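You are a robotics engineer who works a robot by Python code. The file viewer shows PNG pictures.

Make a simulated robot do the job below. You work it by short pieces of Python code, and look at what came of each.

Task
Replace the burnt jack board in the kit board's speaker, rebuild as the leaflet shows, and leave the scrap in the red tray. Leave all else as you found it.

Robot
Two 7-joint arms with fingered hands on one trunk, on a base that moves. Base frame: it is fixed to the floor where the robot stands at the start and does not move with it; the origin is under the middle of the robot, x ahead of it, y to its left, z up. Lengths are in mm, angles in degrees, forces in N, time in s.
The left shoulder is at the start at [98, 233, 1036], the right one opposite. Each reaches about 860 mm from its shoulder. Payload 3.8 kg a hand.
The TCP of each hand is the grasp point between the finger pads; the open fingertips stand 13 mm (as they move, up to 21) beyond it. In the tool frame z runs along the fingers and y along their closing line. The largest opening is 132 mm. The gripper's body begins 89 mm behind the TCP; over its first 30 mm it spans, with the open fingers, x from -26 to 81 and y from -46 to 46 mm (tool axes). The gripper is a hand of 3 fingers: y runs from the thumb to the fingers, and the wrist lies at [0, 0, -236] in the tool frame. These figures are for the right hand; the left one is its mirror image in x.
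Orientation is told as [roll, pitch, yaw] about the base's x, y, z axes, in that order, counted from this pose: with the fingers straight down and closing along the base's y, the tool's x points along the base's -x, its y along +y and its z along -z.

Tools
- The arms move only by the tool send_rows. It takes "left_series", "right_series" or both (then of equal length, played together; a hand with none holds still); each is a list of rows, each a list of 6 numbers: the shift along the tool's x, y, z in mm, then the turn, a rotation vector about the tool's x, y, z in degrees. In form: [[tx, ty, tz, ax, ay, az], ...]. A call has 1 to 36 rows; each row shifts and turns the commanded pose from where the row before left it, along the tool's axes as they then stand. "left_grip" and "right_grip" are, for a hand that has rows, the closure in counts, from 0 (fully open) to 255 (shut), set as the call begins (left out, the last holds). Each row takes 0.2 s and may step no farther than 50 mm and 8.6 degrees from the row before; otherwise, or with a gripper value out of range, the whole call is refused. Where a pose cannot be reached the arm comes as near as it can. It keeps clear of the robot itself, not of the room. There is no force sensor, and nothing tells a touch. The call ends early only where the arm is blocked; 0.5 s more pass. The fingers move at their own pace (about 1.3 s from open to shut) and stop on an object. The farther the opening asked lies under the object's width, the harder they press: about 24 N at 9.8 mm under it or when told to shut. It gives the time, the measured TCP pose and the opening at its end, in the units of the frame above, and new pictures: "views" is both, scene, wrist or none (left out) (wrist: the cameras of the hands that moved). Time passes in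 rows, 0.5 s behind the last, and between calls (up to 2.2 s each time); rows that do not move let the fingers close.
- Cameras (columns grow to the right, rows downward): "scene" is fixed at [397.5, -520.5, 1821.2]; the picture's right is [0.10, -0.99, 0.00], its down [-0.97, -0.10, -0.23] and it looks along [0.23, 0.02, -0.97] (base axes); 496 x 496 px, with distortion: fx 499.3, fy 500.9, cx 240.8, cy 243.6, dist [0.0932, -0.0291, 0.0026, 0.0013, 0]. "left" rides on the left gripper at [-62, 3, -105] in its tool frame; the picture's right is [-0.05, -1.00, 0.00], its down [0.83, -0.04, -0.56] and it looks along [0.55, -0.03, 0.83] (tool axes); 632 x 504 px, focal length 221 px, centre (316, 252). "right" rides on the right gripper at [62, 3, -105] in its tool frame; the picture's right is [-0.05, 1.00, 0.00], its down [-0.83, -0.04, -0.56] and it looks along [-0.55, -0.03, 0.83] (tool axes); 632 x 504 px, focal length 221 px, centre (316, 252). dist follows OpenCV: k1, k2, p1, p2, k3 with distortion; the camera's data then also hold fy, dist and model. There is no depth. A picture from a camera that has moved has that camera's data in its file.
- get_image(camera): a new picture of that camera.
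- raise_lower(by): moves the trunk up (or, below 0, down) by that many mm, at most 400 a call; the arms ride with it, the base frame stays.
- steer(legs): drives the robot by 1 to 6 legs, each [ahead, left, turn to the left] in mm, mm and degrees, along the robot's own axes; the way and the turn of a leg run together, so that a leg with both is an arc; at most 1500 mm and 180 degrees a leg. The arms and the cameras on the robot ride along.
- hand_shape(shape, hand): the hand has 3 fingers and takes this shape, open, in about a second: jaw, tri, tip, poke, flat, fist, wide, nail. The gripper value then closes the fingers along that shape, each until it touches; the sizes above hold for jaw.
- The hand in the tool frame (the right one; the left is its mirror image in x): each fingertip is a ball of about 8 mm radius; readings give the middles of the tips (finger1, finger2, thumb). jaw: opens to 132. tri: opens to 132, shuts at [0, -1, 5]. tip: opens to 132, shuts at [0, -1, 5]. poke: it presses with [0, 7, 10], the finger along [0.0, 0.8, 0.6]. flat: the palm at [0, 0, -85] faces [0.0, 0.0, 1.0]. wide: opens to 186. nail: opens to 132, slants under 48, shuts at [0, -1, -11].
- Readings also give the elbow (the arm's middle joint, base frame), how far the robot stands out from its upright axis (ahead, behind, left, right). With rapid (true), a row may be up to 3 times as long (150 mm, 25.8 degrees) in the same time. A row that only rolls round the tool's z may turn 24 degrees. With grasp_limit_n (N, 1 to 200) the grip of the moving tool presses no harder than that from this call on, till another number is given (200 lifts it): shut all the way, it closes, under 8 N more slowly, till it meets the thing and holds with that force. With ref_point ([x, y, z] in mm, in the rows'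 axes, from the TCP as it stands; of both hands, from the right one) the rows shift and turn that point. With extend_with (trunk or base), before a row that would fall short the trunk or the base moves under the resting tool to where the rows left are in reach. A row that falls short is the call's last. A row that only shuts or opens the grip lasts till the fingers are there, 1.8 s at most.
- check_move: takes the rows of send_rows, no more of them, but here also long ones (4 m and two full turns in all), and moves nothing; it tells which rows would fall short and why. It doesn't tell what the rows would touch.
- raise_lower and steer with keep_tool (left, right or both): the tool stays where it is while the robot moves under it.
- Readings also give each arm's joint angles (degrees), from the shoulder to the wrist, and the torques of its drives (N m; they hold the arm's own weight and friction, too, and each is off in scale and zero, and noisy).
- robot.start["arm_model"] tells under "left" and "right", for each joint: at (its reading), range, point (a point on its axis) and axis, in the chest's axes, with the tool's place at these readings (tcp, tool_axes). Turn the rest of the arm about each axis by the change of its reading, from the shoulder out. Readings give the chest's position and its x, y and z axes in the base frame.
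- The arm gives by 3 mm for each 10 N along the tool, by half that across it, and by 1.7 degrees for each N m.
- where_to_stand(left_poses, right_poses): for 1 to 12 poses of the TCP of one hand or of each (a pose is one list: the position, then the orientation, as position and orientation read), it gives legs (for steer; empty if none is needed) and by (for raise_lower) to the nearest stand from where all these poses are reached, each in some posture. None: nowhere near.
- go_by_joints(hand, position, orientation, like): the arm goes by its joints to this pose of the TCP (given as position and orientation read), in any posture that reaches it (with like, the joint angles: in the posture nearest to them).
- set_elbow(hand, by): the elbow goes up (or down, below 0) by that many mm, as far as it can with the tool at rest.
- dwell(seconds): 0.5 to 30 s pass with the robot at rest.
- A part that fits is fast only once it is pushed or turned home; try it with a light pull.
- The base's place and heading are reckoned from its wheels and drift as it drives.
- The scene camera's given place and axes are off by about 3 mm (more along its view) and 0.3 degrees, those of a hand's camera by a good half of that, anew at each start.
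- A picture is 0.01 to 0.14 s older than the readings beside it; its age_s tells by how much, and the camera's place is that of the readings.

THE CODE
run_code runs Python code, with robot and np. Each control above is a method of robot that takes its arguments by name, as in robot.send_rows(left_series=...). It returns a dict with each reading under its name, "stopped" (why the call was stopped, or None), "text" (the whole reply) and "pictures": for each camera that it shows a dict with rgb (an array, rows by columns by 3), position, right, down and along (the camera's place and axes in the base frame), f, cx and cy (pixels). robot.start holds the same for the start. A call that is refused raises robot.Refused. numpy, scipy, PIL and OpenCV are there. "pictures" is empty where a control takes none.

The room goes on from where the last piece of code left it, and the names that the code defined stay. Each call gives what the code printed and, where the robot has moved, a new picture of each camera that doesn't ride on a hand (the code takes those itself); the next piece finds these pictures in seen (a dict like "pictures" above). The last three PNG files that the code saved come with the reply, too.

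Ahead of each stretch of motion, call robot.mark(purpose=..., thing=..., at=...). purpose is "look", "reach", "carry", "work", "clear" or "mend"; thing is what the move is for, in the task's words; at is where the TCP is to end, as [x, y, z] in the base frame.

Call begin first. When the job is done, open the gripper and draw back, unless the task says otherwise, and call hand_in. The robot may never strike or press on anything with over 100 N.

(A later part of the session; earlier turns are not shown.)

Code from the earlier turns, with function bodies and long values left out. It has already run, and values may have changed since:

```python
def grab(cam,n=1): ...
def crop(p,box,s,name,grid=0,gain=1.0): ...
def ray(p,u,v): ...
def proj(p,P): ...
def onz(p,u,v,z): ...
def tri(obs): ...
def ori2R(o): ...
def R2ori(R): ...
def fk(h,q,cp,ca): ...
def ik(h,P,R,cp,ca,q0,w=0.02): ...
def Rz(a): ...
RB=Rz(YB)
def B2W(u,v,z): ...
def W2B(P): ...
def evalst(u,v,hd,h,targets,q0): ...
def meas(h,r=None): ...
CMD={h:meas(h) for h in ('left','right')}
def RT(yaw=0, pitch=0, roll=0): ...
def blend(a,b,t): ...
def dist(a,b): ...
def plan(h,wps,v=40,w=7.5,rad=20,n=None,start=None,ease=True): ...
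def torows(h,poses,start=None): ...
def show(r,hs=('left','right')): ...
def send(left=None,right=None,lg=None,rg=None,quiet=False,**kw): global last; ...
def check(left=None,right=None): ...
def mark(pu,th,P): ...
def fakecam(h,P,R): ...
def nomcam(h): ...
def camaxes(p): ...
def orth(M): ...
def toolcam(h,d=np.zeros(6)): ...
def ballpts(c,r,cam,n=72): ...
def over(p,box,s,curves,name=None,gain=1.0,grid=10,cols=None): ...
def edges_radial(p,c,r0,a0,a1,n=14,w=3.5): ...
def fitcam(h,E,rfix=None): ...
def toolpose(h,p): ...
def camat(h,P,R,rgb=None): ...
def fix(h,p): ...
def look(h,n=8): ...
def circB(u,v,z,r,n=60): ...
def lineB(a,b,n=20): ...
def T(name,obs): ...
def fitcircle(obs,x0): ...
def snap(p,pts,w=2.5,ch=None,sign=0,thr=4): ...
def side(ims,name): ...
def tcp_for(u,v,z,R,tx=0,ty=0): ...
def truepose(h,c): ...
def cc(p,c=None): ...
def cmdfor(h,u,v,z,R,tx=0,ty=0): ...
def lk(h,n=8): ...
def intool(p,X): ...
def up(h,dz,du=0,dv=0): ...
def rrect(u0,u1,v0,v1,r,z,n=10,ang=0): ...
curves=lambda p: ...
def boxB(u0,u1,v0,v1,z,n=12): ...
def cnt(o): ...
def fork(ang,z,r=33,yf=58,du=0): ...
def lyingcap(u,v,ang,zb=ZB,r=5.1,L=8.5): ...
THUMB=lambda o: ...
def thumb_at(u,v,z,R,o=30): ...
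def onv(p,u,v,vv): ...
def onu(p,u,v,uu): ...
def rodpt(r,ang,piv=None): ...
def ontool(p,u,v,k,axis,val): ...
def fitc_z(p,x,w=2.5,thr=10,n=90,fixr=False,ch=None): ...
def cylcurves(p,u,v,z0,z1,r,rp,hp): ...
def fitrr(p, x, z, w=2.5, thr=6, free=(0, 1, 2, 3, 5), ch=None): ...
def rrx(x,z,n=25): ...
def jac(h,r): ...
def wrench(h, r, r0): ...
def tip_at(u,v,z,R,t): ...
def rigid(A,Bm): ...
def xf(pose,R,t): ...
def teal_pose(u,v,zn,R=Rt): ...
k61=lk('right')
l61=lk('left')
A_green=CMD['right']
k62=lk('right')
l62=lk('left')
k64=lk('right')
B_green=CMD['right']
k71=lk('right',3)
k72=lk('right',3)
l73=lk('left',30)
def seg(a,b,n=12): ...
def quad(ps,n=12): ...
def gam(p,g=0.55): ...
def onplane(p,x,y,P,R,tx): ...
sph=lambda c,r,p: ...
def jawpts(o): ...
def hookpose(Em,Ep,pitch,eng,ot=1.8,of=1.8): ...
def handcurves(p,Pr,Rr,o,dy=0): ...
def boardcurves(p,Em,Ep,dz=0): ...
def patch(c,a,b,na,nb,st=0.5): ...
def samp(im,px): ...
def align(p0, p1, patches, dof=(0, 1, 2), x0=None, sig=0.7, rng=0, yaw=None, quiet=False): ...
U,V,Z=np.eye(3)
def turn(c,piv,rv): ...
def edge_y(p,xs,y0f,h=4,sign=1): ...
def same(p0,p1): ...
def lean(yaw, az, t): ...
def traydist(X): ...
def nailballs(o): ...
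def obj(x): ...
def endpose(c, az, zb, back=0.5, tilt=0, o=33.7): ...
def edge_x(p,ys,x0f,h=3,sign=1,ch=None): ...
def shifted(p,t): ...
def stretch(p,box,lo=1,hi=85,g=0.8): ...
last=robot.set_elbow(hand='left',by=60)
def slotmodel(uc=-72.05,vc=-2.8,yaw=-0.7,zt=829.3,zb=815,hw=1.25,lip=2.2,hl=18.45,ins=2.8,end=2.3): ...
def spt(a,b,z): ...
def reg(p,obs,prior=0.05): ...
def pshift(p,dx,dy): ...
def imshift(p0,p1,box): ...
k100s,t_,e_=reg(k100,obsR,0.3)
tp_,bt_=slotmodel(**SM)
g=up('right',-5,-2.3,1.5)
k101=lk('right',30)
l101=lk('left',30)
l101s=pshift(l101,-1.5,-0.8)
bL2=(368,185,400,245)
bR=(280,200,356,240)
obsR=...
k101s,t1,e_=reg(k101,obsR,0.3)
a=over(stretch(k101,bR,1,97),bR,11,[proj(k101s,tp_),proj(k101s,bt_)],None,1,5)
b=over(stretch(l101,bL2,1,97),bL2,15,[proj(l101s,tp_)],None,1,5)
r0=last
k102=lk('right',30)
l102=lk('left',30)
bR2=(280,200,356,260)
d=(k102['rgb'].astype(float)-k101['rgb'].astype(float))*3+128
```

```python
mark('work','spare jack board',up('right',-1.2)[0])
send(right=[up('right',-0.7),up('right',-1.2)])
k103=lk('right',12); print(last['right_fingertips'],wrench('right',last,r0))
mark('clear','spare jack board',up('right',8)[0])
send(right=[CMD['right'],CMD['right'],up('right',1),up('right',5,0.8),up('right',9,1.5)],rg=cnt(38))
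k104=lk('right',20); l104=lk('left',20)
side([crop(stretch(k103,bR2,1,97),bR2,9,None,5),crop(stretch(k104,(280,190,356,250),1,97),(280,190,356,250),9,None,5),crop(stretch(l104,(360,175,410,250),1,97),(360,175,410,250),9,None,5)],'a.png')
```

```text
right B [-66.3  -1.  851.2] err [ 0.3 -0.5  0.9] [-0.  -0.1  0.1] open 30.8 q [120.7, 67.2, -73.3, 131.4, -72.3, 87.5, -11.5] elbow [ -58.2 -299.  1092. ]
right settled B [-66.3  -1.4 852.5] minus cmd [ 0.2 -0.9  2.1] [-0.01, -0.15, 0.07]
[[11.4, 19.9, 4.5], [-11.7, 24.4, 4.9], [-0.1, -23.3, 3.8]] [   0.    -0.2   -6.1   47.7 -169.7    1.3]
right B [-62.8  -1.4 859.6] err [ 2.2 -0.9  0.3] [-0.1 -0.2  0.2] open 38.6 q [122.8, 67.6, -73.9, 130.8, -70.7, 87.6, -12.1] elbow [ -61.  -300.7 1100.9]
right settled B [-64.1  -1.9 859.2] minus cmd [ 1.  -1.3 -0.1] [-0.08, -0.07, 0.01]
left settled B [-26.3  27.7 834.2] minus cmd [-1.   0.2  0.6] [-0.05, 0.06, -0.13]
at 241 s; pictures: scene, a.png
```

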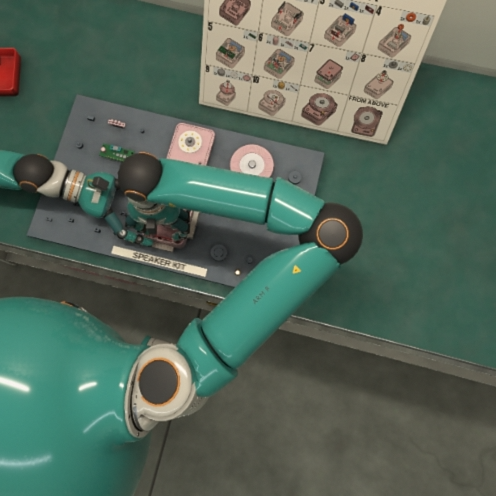

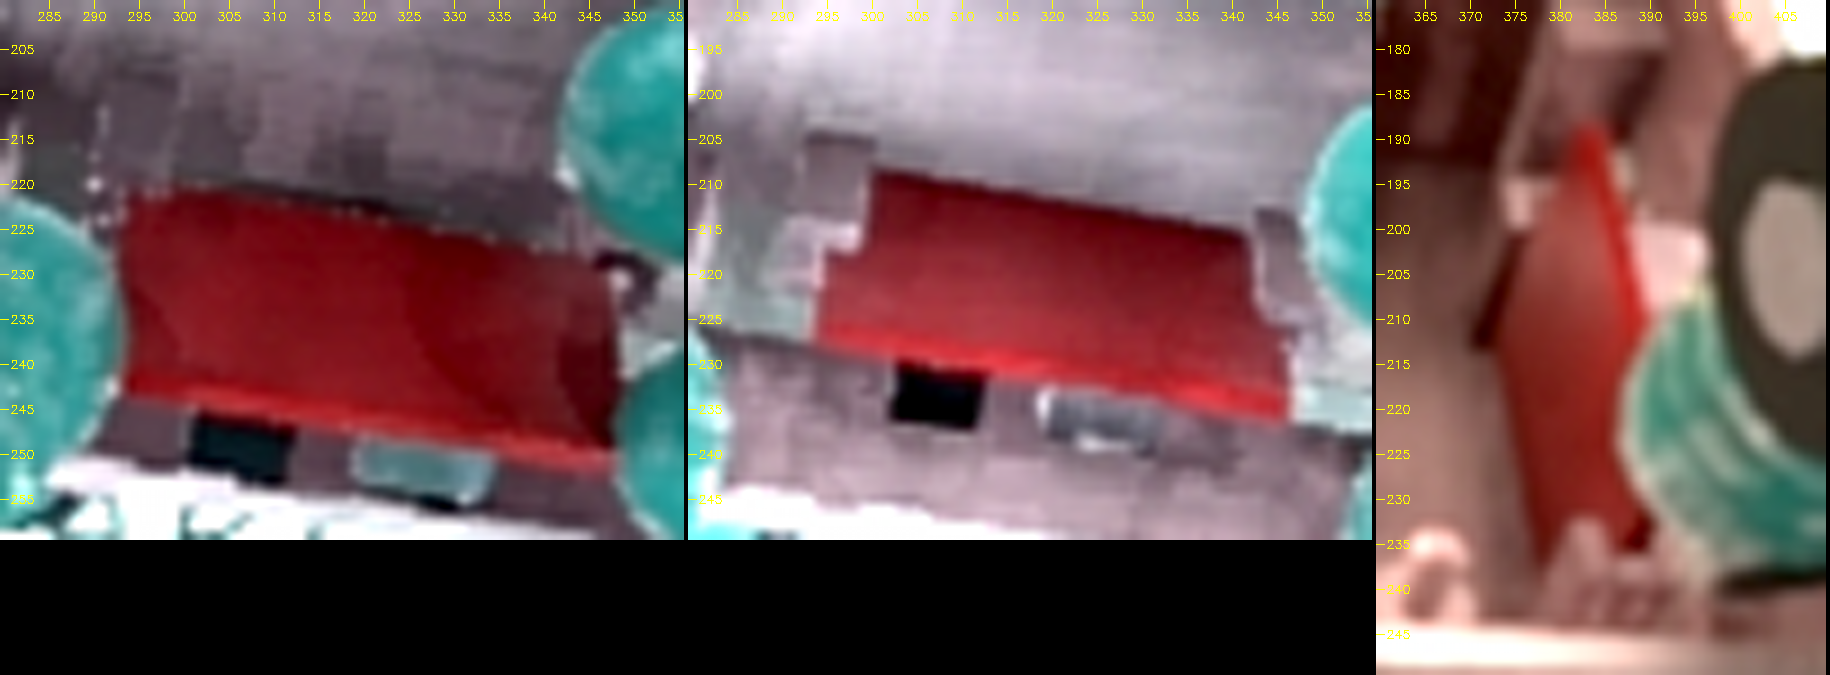

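```python
obsR=[(spt(3.45,21,815),(292.7,204.0)),(spt(3.45,15.9,815),(300.3,205.2)),(spt(3.45,-15.9,815),(342.3,212.5)),(spt(3.45,15.9,829.3),(299.2,214.8))]
k104s,t1,e_=reg(k104,obsR,0.3); print(t1,e_)
l104s=pshift(l104,-1.2,0.3)
print('bottom',W2B(onz(k104s,300.5,208.5,815)),W2B(onz(k104s,341.5,215.5,815)))
T('top -v',[(k104s,346.5,235),(l104s,383,188.5)])
print([W2B(onz(k104s,x,y,837.3)) for x,y in [(293.5,226.7),(346.5,235)]])
bx=(362,178,405,245)
side([crop(gam(l73,.7),bx,13,None,5),crop(gam(l104,.9),bx,13,None,5)],'a.png')
```

```text
[-1.9 -0.1 -0.3] 0.5926062903101865
bottom [-71.2  12.7 815. ] [-71.1 -18.2 815. ]
top -v [-72.2 -20.2 838.3] [0.1, 0.1]
[array([-73.1,  15.4, 837.3]), array([-72.8, -20.5, 837.3])]
at 241 s; pictures: a.png
```

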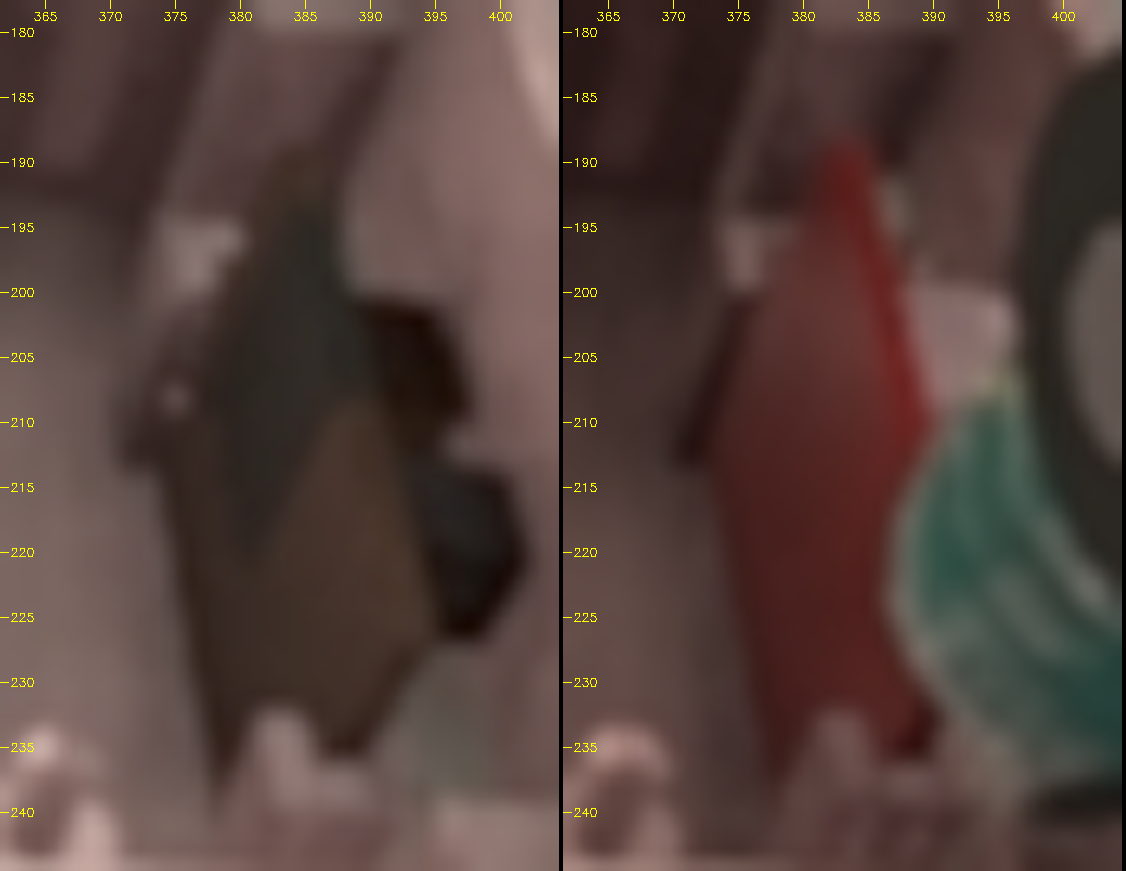

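```python
gp=endpose((-73.6,-1.7),-90.7,848.5,back=1.5,tilt=6,o=13)
print(W2B(gp[0]),W2B(CMD['right'][0]),{k:W2B(gp[0]+gp[1]@v).round(1).tolist() for k,v in jawpts(13).items() if k in('T','F2','Tn','F2n','F1n','F1k')})
mark('work','spare jack board',gp[0])
send(right=plan('right',[(gp[0]+[0,0,6],gp[1]),(gp[0]+[0,0,1.5],gp[1])],n=5),rg=cnt(13),grasp_limit_n=40); r0=last
send(right=[(gp[0]+[0,0,z],gp[1]) for z in (0,-1.2,-2.2)]); print(wrench('right',last,r0),last['right_fingertips'])
k105=lk('right',10)
mark('clear','spare jack board',gp[0]+[0,0,25])
send(right=plan('right',[(gp[0]+RB@[1,0,8],gp[1]),(gp[0]+RB@[8,0,25],gp[1])],v=12,rad=3))
k106=lk('right',20); l106=lk('left',20)
side([crop(gam(k105,.8),(280,195,356,260),7,None,5),crop(gam(l73,.7),bx,13,None,5),crop(gam(l106,.9),bx,13,None,5)],'a.png')
```

```text
[-65.7   0.1 852.5] [-65.1  -0.5 859.3] {'T': [-71.7, 14.5, 849.4], 'F2': [-72.1, -17.8, 848.5], 'F1k': [-43.3, -21.4, 863.2], 'Tn': [-73.5, 16.5, 838.7], 'F2n': [-72.9, -18.6, 838.3], 'F1n': [-50.6, -10.0, 836.0]}
right B [-63.8  -1.3 852.4] err [ 1.9 -1.3 -1.6] [-0.3  0.   0.1] open 12.5 q [121.3, 67.1, -73.3, 130.9, -71.7, 87.9, -19.6] elbow [ -57.8 -298.5 1093. ]
right B [-64.7  -1.4 852.1] err [ 1.  -1.5  1.8] [-0.3  0.  -0. ] open 13.5 q [121.0, 67.1, -73.4, 131.0, -72.1, 87.8, -19.4] elbow [ -56.2 -297.8 1090.1]
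[  0.4   1.5  -3.1 -73.8 160.9  -3.3] [[12.6, 13.8, 5.0], [-11.9, 14.2, 4.8], [0.9, -15.4, 4.4]]
right settled B [-64.2  -2.1 852.5] minus cmd [ 1.5 -2.1  2.1] [-0.37, 0.02, 0.07]
right B [-56.2  -0.2 877.1] err [ 1.5 -0.2 -0.4] [-0.3  0.  -0. ] open 13.9 q [123.3, 67.2, -71.3, 128.3, -68.5, 90.5, -21.1] elbow [ -60.8 -299.2 1101.2]
right settled B [-57.7   0.3 877.6] minus cmd [-0.   0.2  0.1] [-0.25, 0.08, 0.06]
left settled B [-26.3  27.7 834.2] minus cmd [-1.   0.2  0.7] [-0.05, 0.06, -0.13]
at 245 s; pictures: scene, a.png
```

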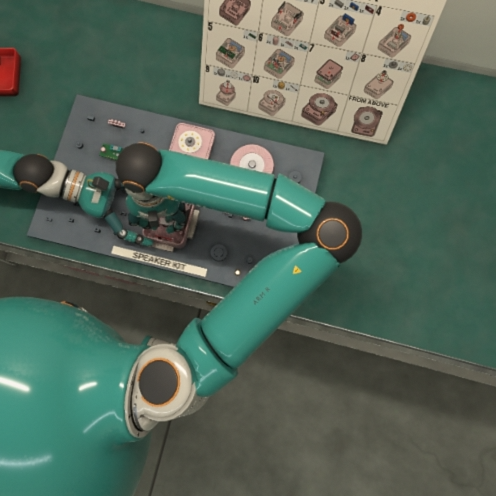

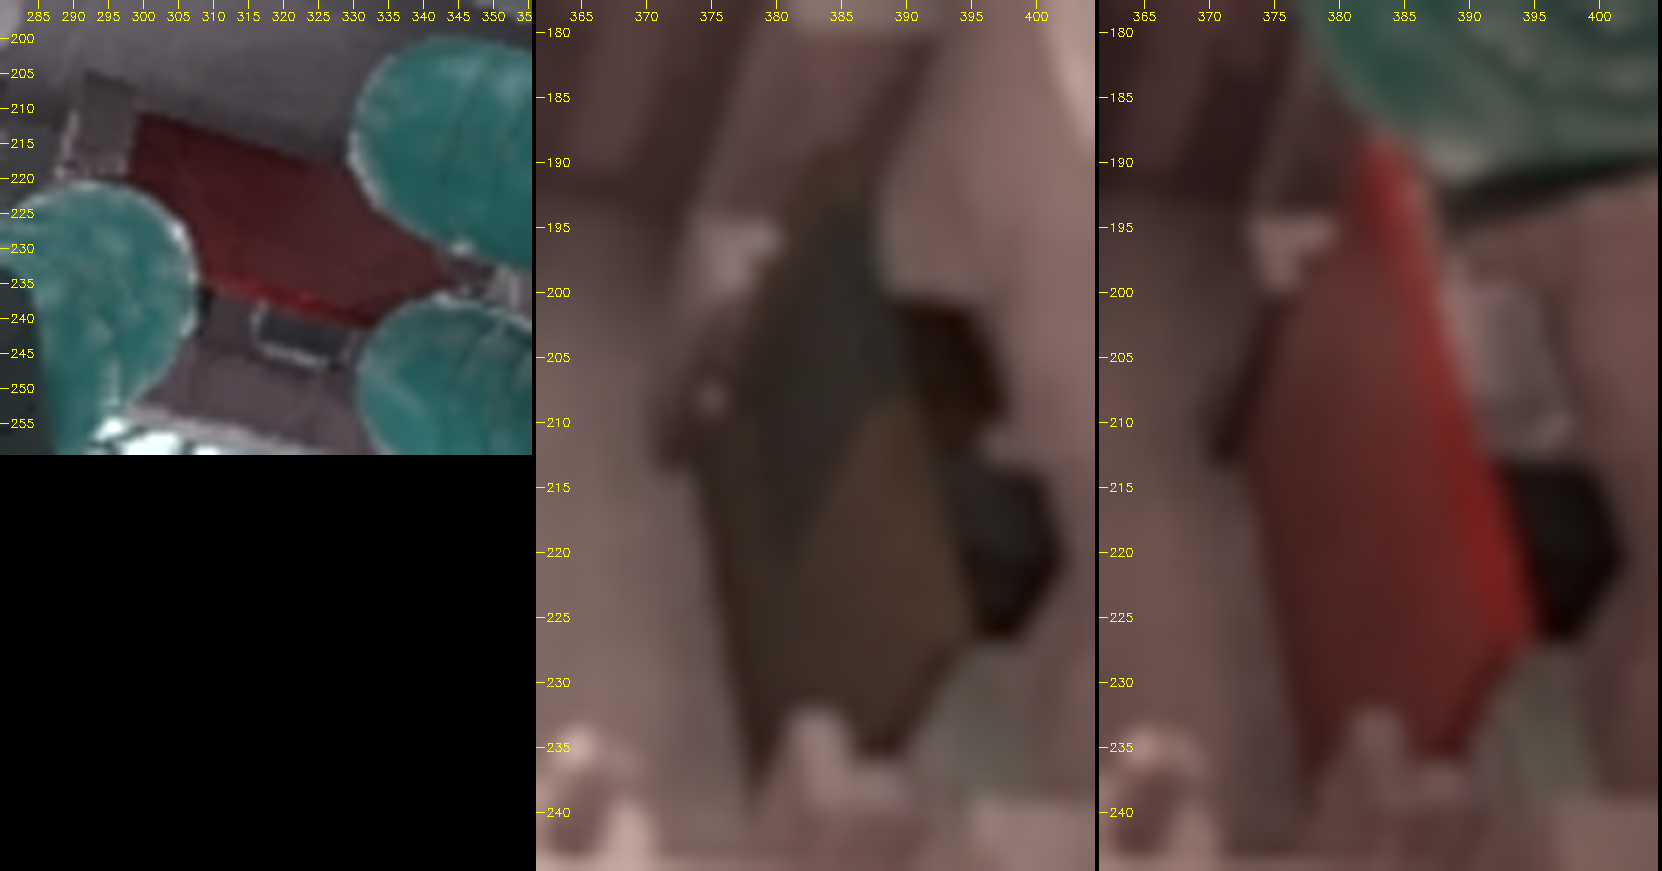

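```python
hov=(B_green[0]+RB@[0,-1,16],B_green[1])
mark('reach','green board',hov[0])
last=robot.hand_shape(shape='nail',hand='right')
c=CMD['right']
pl=plan('right',[(B2W(-10,0,905),blend(c,hov,0.25)[1]),(B2W(85,45,905),blend(c,hov,0.75)[1]),(B2W(91,145,870),hov[1]),hov],v=36,w=8,rad=40)
for P,R in pl: print(W2B(P),W2B(P+R@[81,0,-100]),W2B(P+R@[0,-62,-45]),W2B(P+R@[0,62,-45]))
check(right=pl)
```

```text
[-50.2   0.1 881.9] [ 37.3  23.  973.4] [-63.3  59.3 928.6] [-27.9 -59.5 924.6]
[-36.6   0.  889.7] [ 53.1  11.7 981.3] [-41.4  61.  935.8] [-22.8 -61.5 933.1]
[-22.9   0.9 896.5] [ 67.3   1.  988.3] [-19.3  62.4 942. ] [-17.9 -61.6 940.7]
[ -9.3   3.6 901. ] [ 79.9  -7.7 993. ] [  2.7  64.6 945.7] [-13.  -58.4 945.8]
[  4.3   7.9 903.6] [ 90.9 -14.7 996. ] [ 24.6  67.2 947.7] [ -8.1 -52.5 949.1]
[ 17.8  13.4 904.8] [100.4 -20.  997.7] [ 46.1  69.7 948.4] [ -2.8 -44.2 950.9]
[ 31.4  19.6 905. ] [108.4 -23.8 998.5] [ 67.1  72.  948. ] [  2.9 -34.  951.7]
[ 45.   26.1 905. ] [115.1 -26.6 999.2] [ 87.5  73.4 947.6] [  9.3 -22.6 952.1]
[ 58.2  33.1 904.7] [120.2 -27.7 999.7] [106.9  74.6 946.9] [ 16.   -9.6 952.3]
[ 70.2  42.6 903.3] [123.  -25.1 999.2] [124.   77.5 945.2] [ 22.4   6.7 951.2]
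[ 80.   56.  900.2] [122.8 -17.4 996.9] [138.1  83.5 941.9] [ 27.6  27.5 948.3]
[ 86.5  75.7 894.2] [118.5  -1.8 991.9] [147.8  95.3 935.8] [ 30.6  55.3 942.5]
[ 88.5 103.7 884.5] [109.3  23.6 983. ] [151.9 115.1 926. ] [ 30.3  91.8 932.8]
[ 90.2 132.5 871.8] [ 99.6  51.4 971.3] [154.4 135.5 913.4] [ 30.8 129.3 920. ]
[ 90.8 146.5 850.6] [ 95.1  65.5 950.5] [155.1 145.7 892.2] [ 31.3 147.2 898.7]
[ 90.7 147.3 839.8] [ 94.9  66.3 939.7] [155.  146.5 881.5] [ 31.1 148.1 888. ]
16 every row is in reach
right fingertips at the last pose, as now bent (base frame): [[726.0, -210.0, 837.0], [730.0, -186.0, 837.0], [872.0, -221.0, 831.0]]
at 246 s; pictures: scene
```

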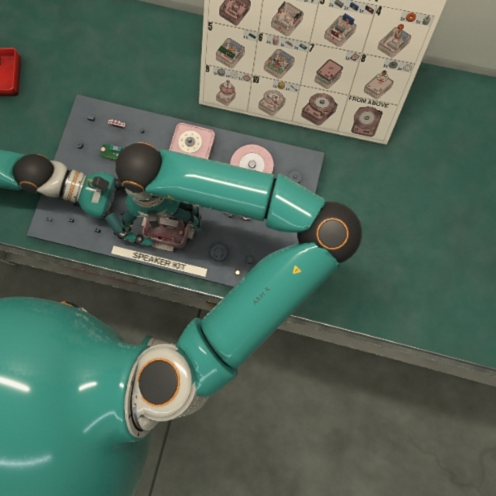

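```python
pl=plan('right',[(B2W(-10,-15,905),blend(c,hov,0.25)[1]),(B2W(88,40,905),blend(c,hov,0.75)[1]),(B2W(91,145,870),hov[1]),hov],v=36,w=8,rad=40)
send(right=pl,rg=cnt(10),grasp_limit_n=20)
k107=lk('right',16); print(last['right_fingertips'])
gb_=[patch((83,118,821.5),U,V,17,12,1),patch((92,143,827),U,V,5,7)]
fx=[patch((147,133,820),U,V,8,8),patch((85,232,820),U,V,10,10,1),patch((148,227,818),U,V,7,10)]
align(k72,k107,gb_,dof=(0,1)); align(k71,k107,gb_[:1],dof=(0,1)); align(k71,k107,fx); align(k72,k107,fx)
side([crop(gam(k71,.8),(246,140,396,320),4,None,10),crop(gam(k107,.8),(246,140,396,320),4,None,10)],'a.png')
```

```text
right B [ 92.4 146.8 839.7] err [ 1.7 -0.5 -0.1] [-0.4 -0.1  0.2] open 8.6 q [131.9, 36.3, -88.5, 82.8, -72.3, 83.7, 73.9] elbow [  -6.3 -125.1 1107.2]
right settled B [ 91.3 147.1 838.7] minus cmd [ 0.6 -0.2 -1.1] [-0.26, -0.1, 0.25]
[[12.0, 12.0, -11.4], [-12.9, 12.5, -11.3], [0.4, -14.5, -10.9]]
shift [-1.35, 1.57] ncc [0.96, 0.92]
shift [-1.26, 0.65] ncc [0.95]
shift [-0.89, 0.73, 0.24] ncc [0.97, 0.99, 0.99]
shift [-0.92, 1.19, 1.19] ncc [0.97, 0.99, 0.99]
at 250 s; pictures: scene, a.png
```

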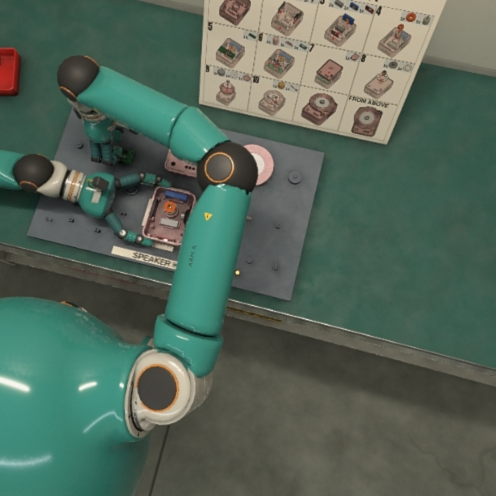

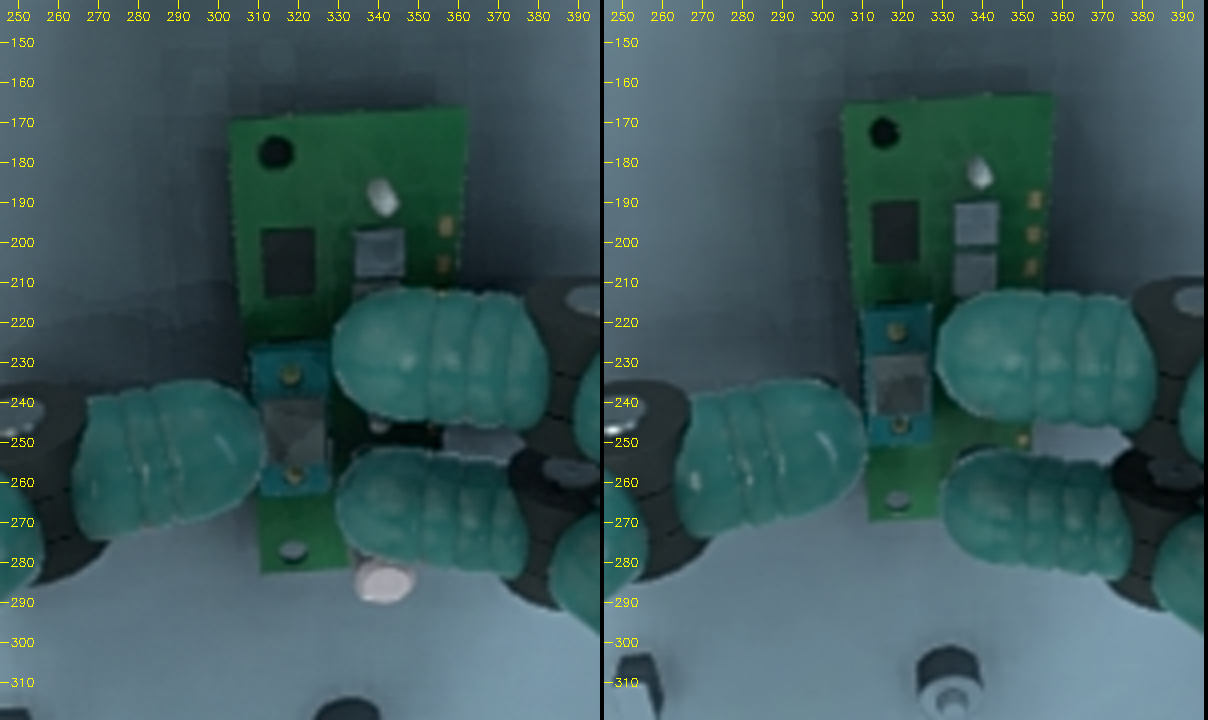

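```python
g=(B_green[0]+RB@[-1.2,0.3,0.3],B_green[1])
mark('reach','green board',g[0])
send(right=plan('right',[(g[0]+RB@[0,-0.9,8],g[1]),(g[0]+RB@[0,-0.6,2],g[1]),g],v=5,rad=1))
k108=lk('right',16); print(last['right_fingertips'])
gb2=[patch((83,121,821.5),U,V,17,15,0.7),patch((92,146,827),U,V,4,9),patch((92,178,821.5),U,V,6,6)]
align(k71,same(k71,k108),gb2,yaw=(90,148,822)); align(k71,same(k71,k108),fx)
side([crop(gam(k71,.8),(276,150,376,300),6,None,10),crop(gam(k108,.8),(276,150,376,300),6,None,10)],'a.png')
```

```text
right B [ 89.  148.  823.5] err [-0.5 -0.6 -0.6] [-0.4 -0.1  0.3] open 8.6 q [130.6, 35.9, -89.1, 83.4, -73.5, 82.2, 74.4] elbow [  -5.4 -128.5 1095.4]
right settled B [ 90.4 147.5 823.5] minus cmd [ 0.9 -1.1 -0.6] [-0.26, -0.18, 0.37]
[[12.0, 12.0, -11.4], [-12.9, 12.5, -11.3], [0.4, -14.5, -10.9]]
shift [0.35, 0.36, 0.94, -0.22] ncc [0.97, 0.96, 0.98]
shift [0.71, 0.5, 0.91] ncc [0.99, 0.99, 1.0]
at 251 s; pictures: scene, a.png
```

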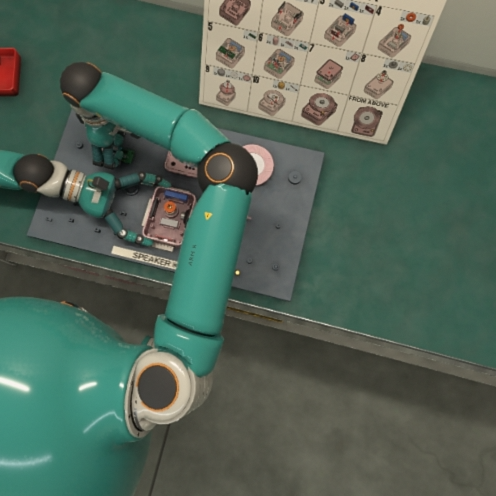

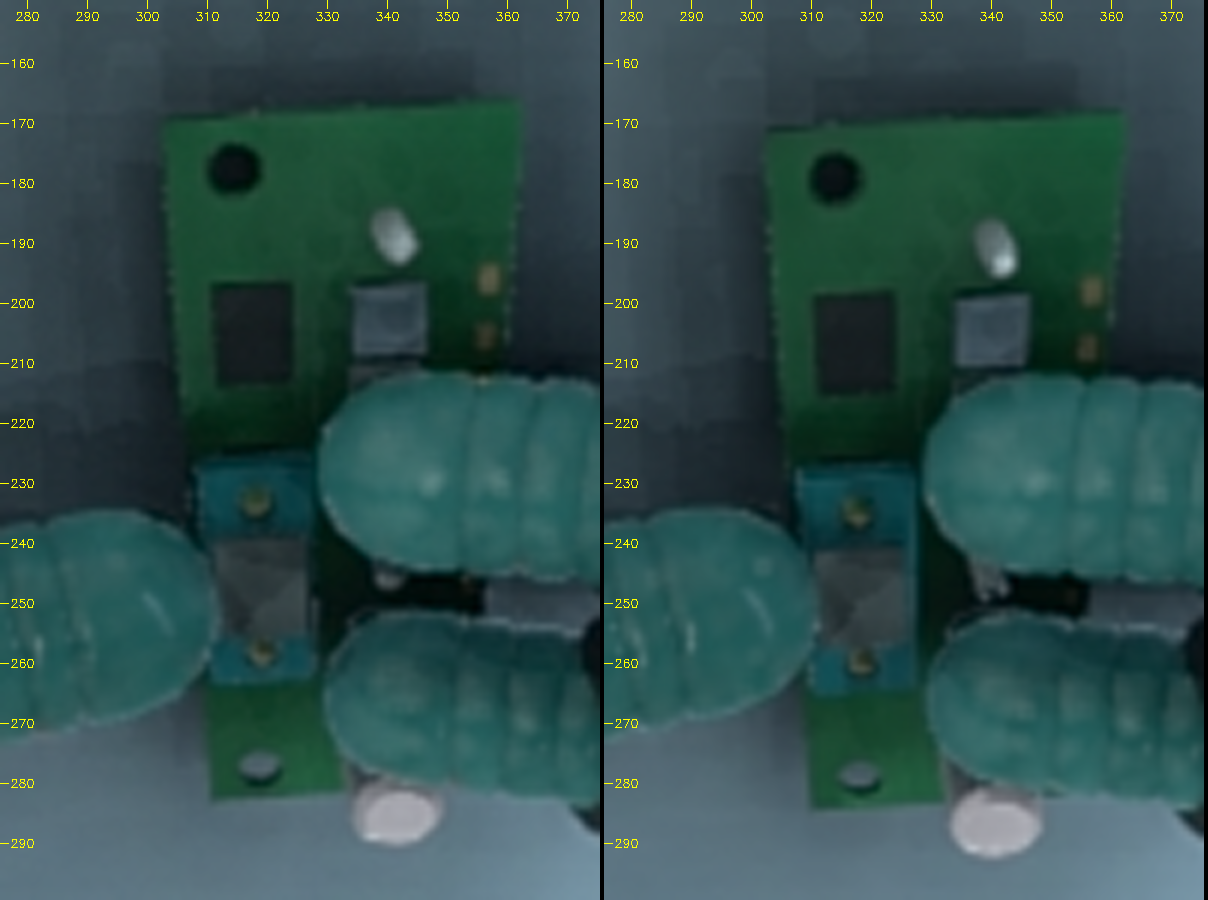

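```python
print(W2B(k61['cmd'][0]),W2B(A_green[0]),W2B(k62['cmd'][0]))
gs_=[patch((-62,-27,839.8),U,V,13,10,0.7),patch((-53.3,-2,845.5),U,V,4,9),patch((-53,28,839.8),U,V,4,5)]
for nm,k_ in (('k62',k62),('k64',k64),('k71',k71),('k108',k108)): print(nm,end=' '); align(k61,same(k61,k_),gs_,yaw=(-54,0,840),rng=1)
side([crop(gam(k61,.8),(276,150,376,300),6,None,10),crop(gam(k64,.8),(276,150,376,300),6,None,10),crop(gam(k108,.8),(276,150,376,300),6,None,10)],'a.png')
```

```text
[-54.5  -0.8 841. ] [-54.5  -0.8 841. ] [-54.5  -0.8 852. ]
k62 shift [0.13, 0.47, -1.0, -0.96] ncc [0.9, 0.94, 0.32]
k64 shift [-0.5, 2.27, -4.76, -0.7] ncc [0.62, 0.79, 0.75]
k71 shift [-0.45, 2.66, -6.29, -0.64] ncc [0.64, 0.49, 0.73]
k108 shift [0.11, 2.93, -4.74, -1.04] ncc [0.68, 0.41, 0.72]
at 251 s; pictures: a.png
```

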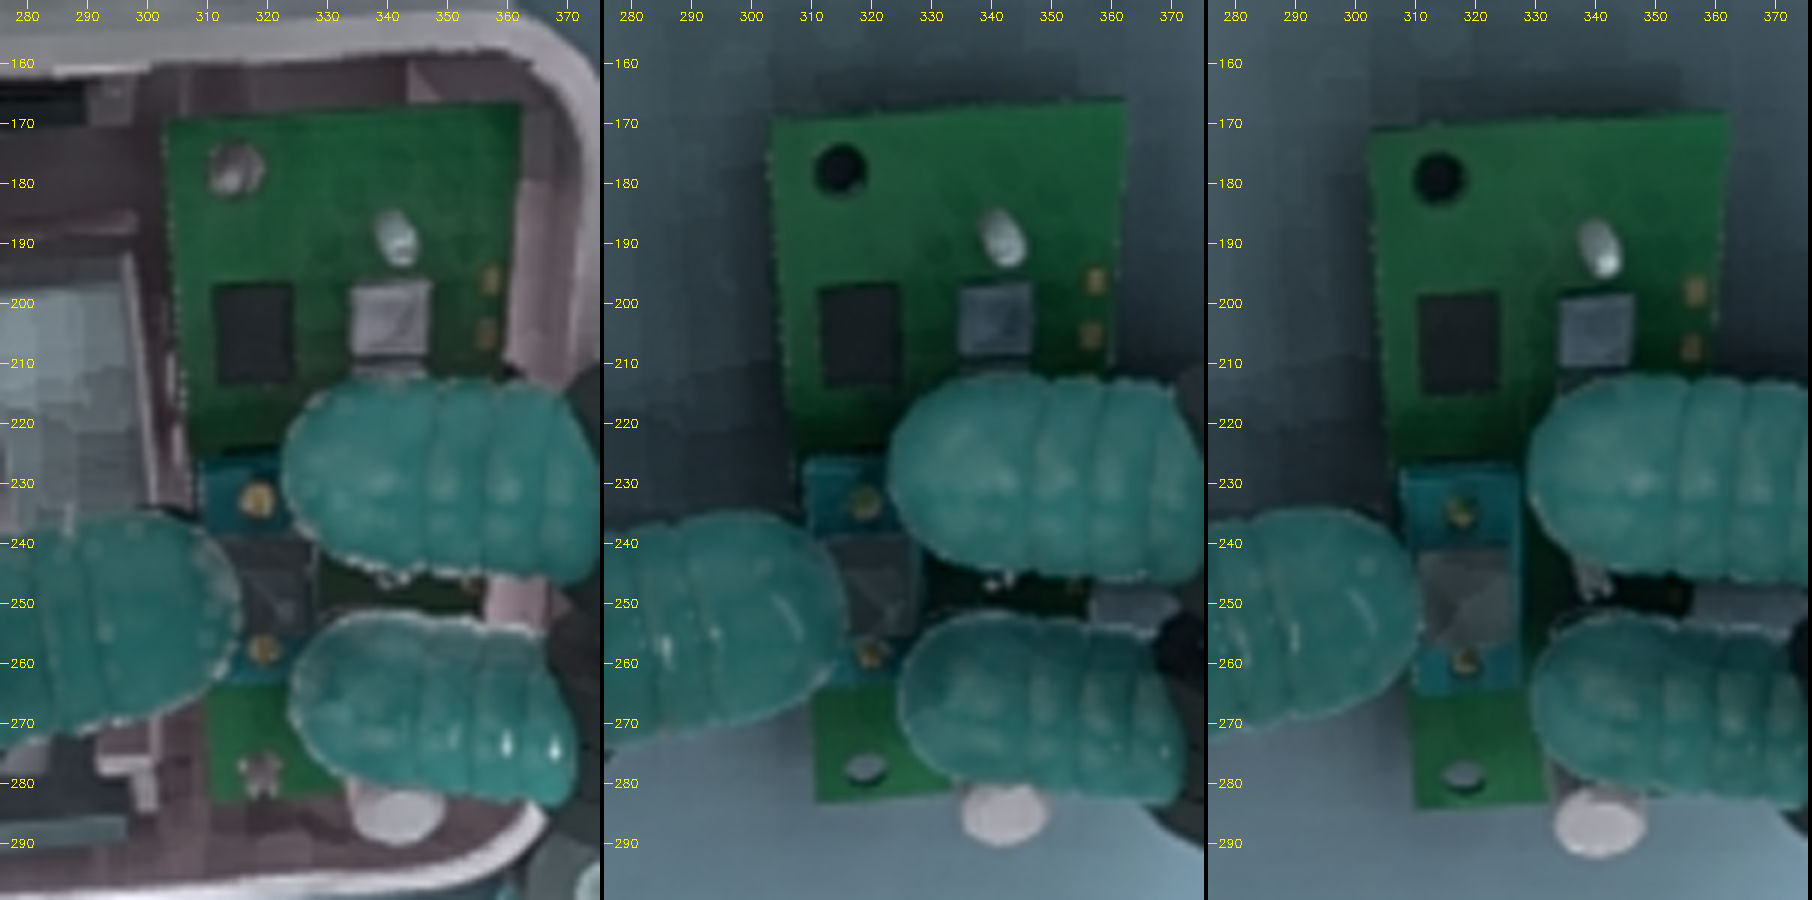

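```python
g=up('right',1.1,0.3,0.3)
mark('reach','green board',g[0])
send(right=[g],quiet=True); send(right=[g]*3,rg=255,grasp_limit_n=5); print(last['right_fingertips'])
k109=lk('right',8)
mark('carry','green board',up('right',12)[0])
send(right=plan('right',[up('right',12)],v=5)); print(last['right_fingertips'])
k110=lk('right',8)
gb3=[patch((83,121,821.5),U,V,12,9,0.7),patch((92,178,821.5),U,V,4,5)]
align(k71,same(k71,k109),gb3); align(k71,same(k71,k110),gb3)
side([crop(gam(k64,.8),(276,150,376,300),6,None,10),crop(gam(k109,.8),(276,150,376,300),6,None,10),crop(gam(k110,.8),(276,150,376,300),6,None,10)],'a.png')
```

```text
right B [ 91.5 148.4 824.6] err [ 1.7 -0.5 -0.6] [-0.4 -0.1  0.3] open 3.0 q [130.7, 36.0, -89.1, 83.4, -73.4, 82.3, 74.4] elbow [  -5.4 -128.5 1095.4]
[[11.6, 10.0, -11.2], [-11.5, 10.4, -9.7], [-0.6, -11.5, -11.0]]
right settled B [ 88.9 146.9 824.6] minus cmd [-0.9 -2.  -0.6] [-0.19, -0.19, 0.39]
right B [ 89.7 147.5 836.8] err [-0.1 -1.4 -0.4] [-0.4 -0.1  0.3] open 3.1 q [131.7, 36.2, -88.4, 83.0, -72.6, 83.5, 74.2] elbow [  -6.7 -129.1 1105.1]
[[11.3, 10.6, -10.0], [-11.5, 10.4, -9.7], [-0.6, -11.5, -11.0]]
right settled B [ 91.  148.6 837.5] minus cmd [ 1.2 -0.3  0.3] [-0.16, -0.21, 0.29]
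shift [-0.1, 0.41, -0.11] ncc [0.97, 0.94]
shift [-0.15, 0.32, -0.1] ncc [0.96, 0.95]
at 254 s; pictures: scene, a.png
```

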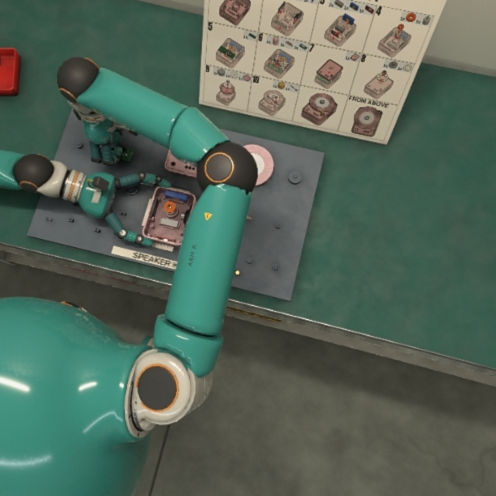

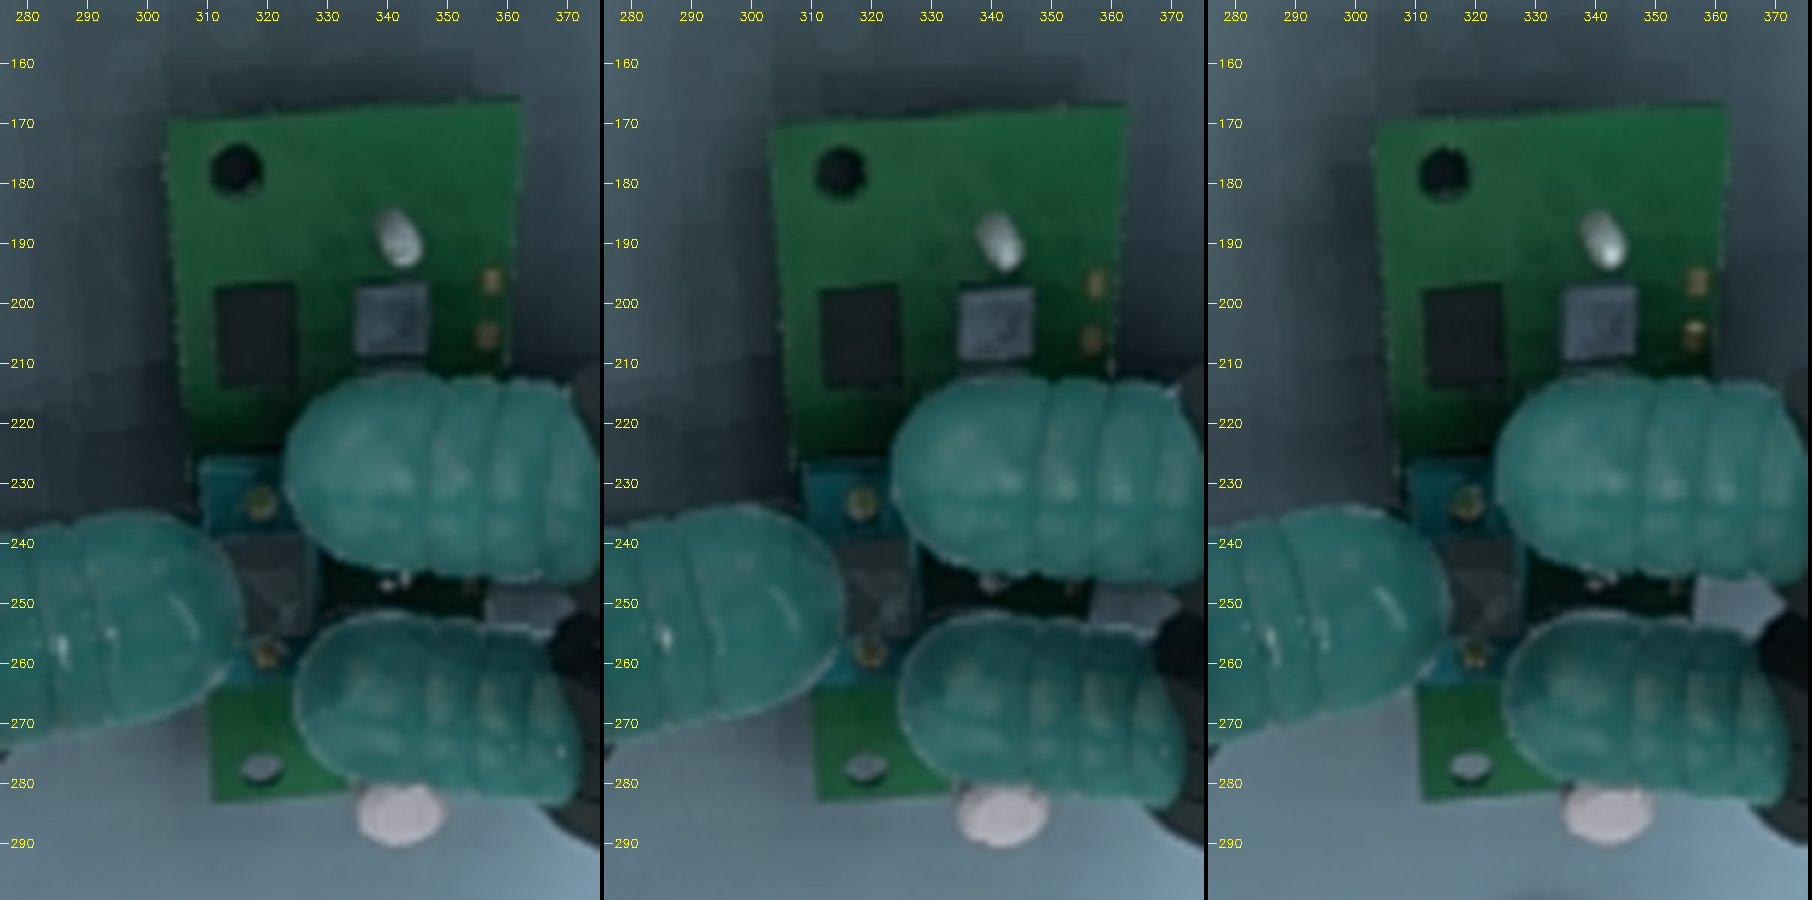

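```python
Rg_=A_green[1]
g=(A_green[0]+RB@[-0.6,-0.2,11],Rg_)
pl=plan('right',[(B2W(92,135,893),Rg_),(B2W(78,5,897),Rg_),(B2W(-54,-1,888),Rg_),(g[0]+[0,0,10],Rg_),g],v=24,rad=40)
mark('carry','green board',g[0])
send(right=pl); print(last['right_fingertips'])
k111=lk('right',16); l111=lk('left',16)
align(k71,same(k71,k111),[patch((83,123,821.5),U,V,11,6,0.7)],dof=(0,1))
shR2=[patch((-55,-44,849.3),U,V,24,4,1),patch((-10.5,0.4,847),U,V,13,13,1),patch((-82,-25,849.3),U,V,3,12),patch((-45,38.5,849.3),U,V,20,3,1)]
align(k62,same(k62,k111),shR2,yaw=(-54,0,840),rng=1)
side([crop(gam(k62,.8),(266,135,386,305),5,None,10),crop(gam(k111,.8),(266,135,386,305),5,None,10)],'a.png')
side([crop(gam(l62,.8),(330,140,430,260),8,None,10),crop(gam(l111,.8),(330,140,430,260),8,None,10)],'b.png')
```

```text
right B [-54.1  -0.6 851.7] err [ 1.   0.4 -0.3] [-0.3  0.1 -0.1] open 2.7 q [132.3, 68.5, -86.4, 131.4, -72.0, 80.1, 90.5] elbow [ -68.8 -297.1 1134.9]
[[11.3, 10.6, -10.0], [-11.5, 10.4, -9.7], [-0.6, -11.5, -11.0]]
right settled B [-54.5  -0.7 851.5] minus cmd [ 0.6  0.3 -0.5] [-0.25, 0.19, -0.03]
left settled B [-26.2  27.6 834.2] minus cmd [-0.9  0.2  0.6] [-0.09, 0.05, -0.12]
shift [-0.07, 0.11] ncc [0.79]
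shift [-0.29, 0.87, -0.16, 0.77] ncc [0.98, 0.91, 0.96, 0.92]
at 257 s; pictures: scene, a.png, b.png
```

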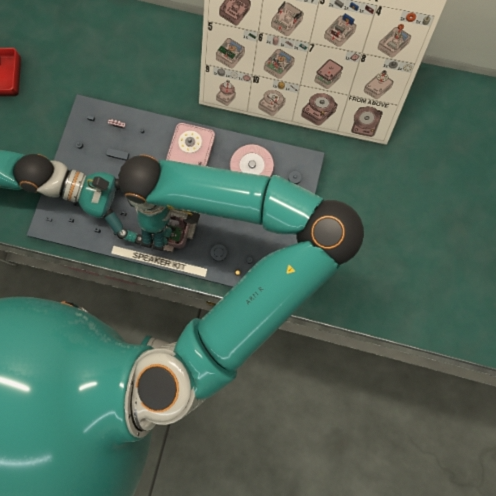

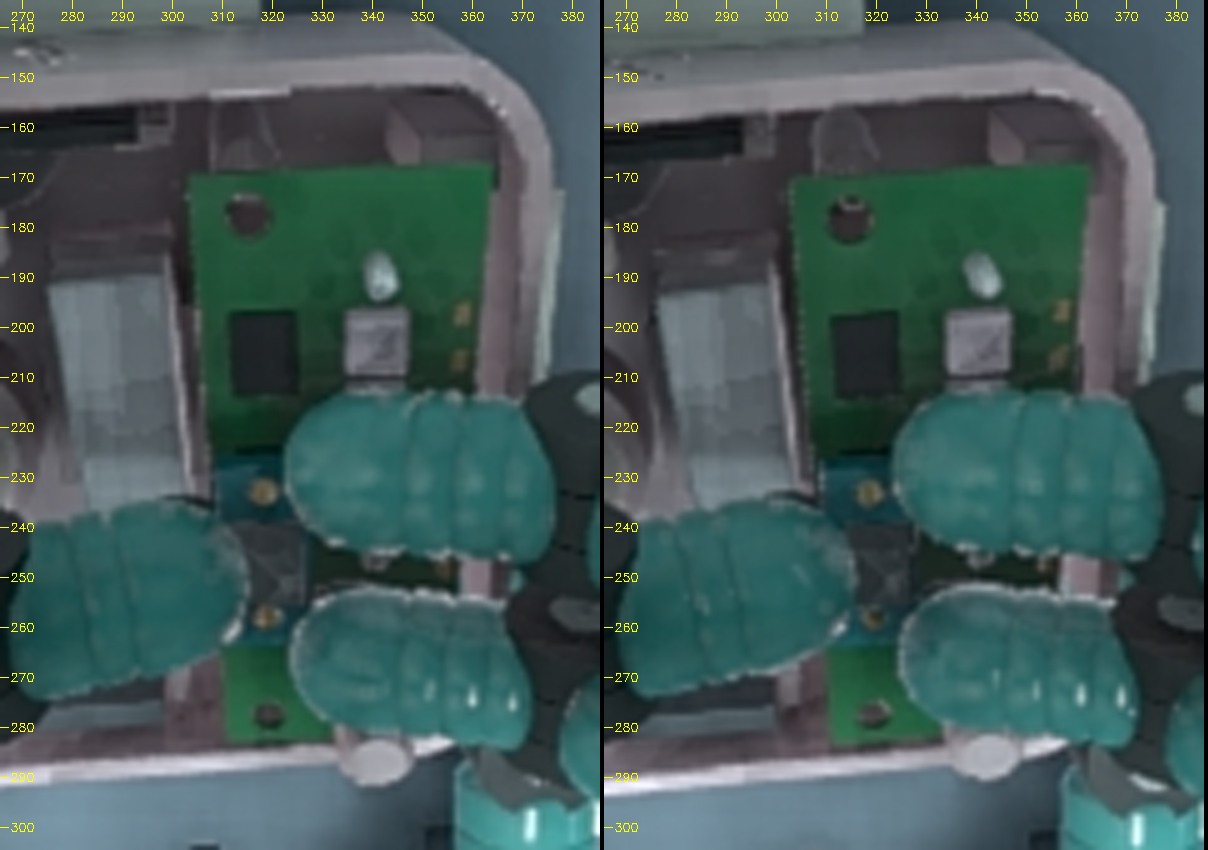

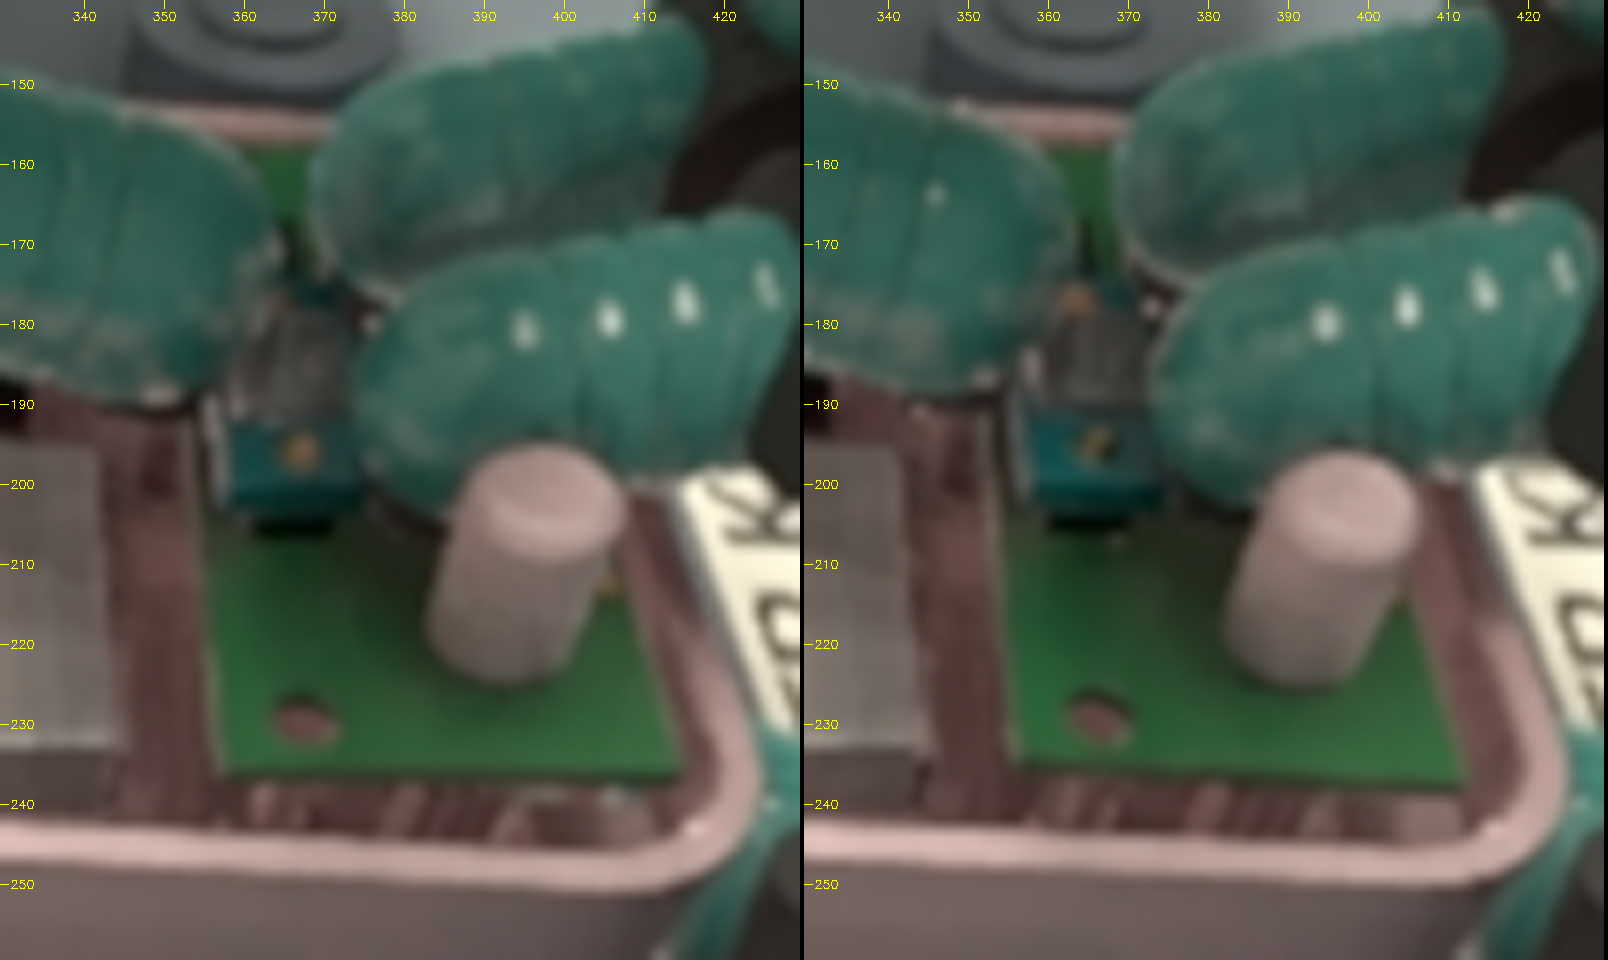

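```python
x=align(k61,k111,shR2,yaw=(-54,0,840),rng=1)
g=turn(up('right',-5.5,-0.3,0.65),(-54,0,840),(0,0,0.6))
mark('carry','green board',g[0])
send(right=plan('right',[g],n=3))
k112=lk('right',16); l112=lk('left',16)
x=align(k61,k112,shR2,yaw=(-54,0,840),rng=1); print(W2B(CMD['right'][0])-W2B(A_green[0]))
side([crop(gam(k61,.7),(300,160,335,195),14,None,5),crop(gam(k112,.7),(300,160,335,195),14,None,5),crop(gam(k112,.7),(300,260,335,295),14,None,5)],'a.png')
side([crop(gam(l61,.8),(345,215,385,255),12,None,5),crop(gam(l112,.8),(345,215,385,255),12,None,5),crop(gam(l112,.8),(345,150,385,190),12,None,5)],'b.png')
```

```text
shift [-1.47, -0.07, 1.69, -0.27] ncc [0.95, 0.59, 0.79, 0.89]
right B [-54.9  -0.5 847.5] err [ 0.5 -0.1  1. ] [-0.3  0.3 -0.3] open 2.7 q [131.8, 68.3, -86.6, 131.8, -72.8, 79.8, 90.5] elbow [ -66.4 -295.4 1132.8]
right settled B [-55.2   0.3 847.8] minus cmd [0.1 0.6 1.3] [-0.15, 0.11, -0.16]
left settled B [-25.3  27.7 834.1] minus cmd [-0.   0.2  0.6] [-0.14, -0.14, -0.01]
shift [-0.74, 0.35, 0.56, 0.44] ncc [0.98, 0.7, 0.87, 0.93]
[-0.9  0.4  5.5]
at 258 s; pictures: scene, a.png, b.png
```

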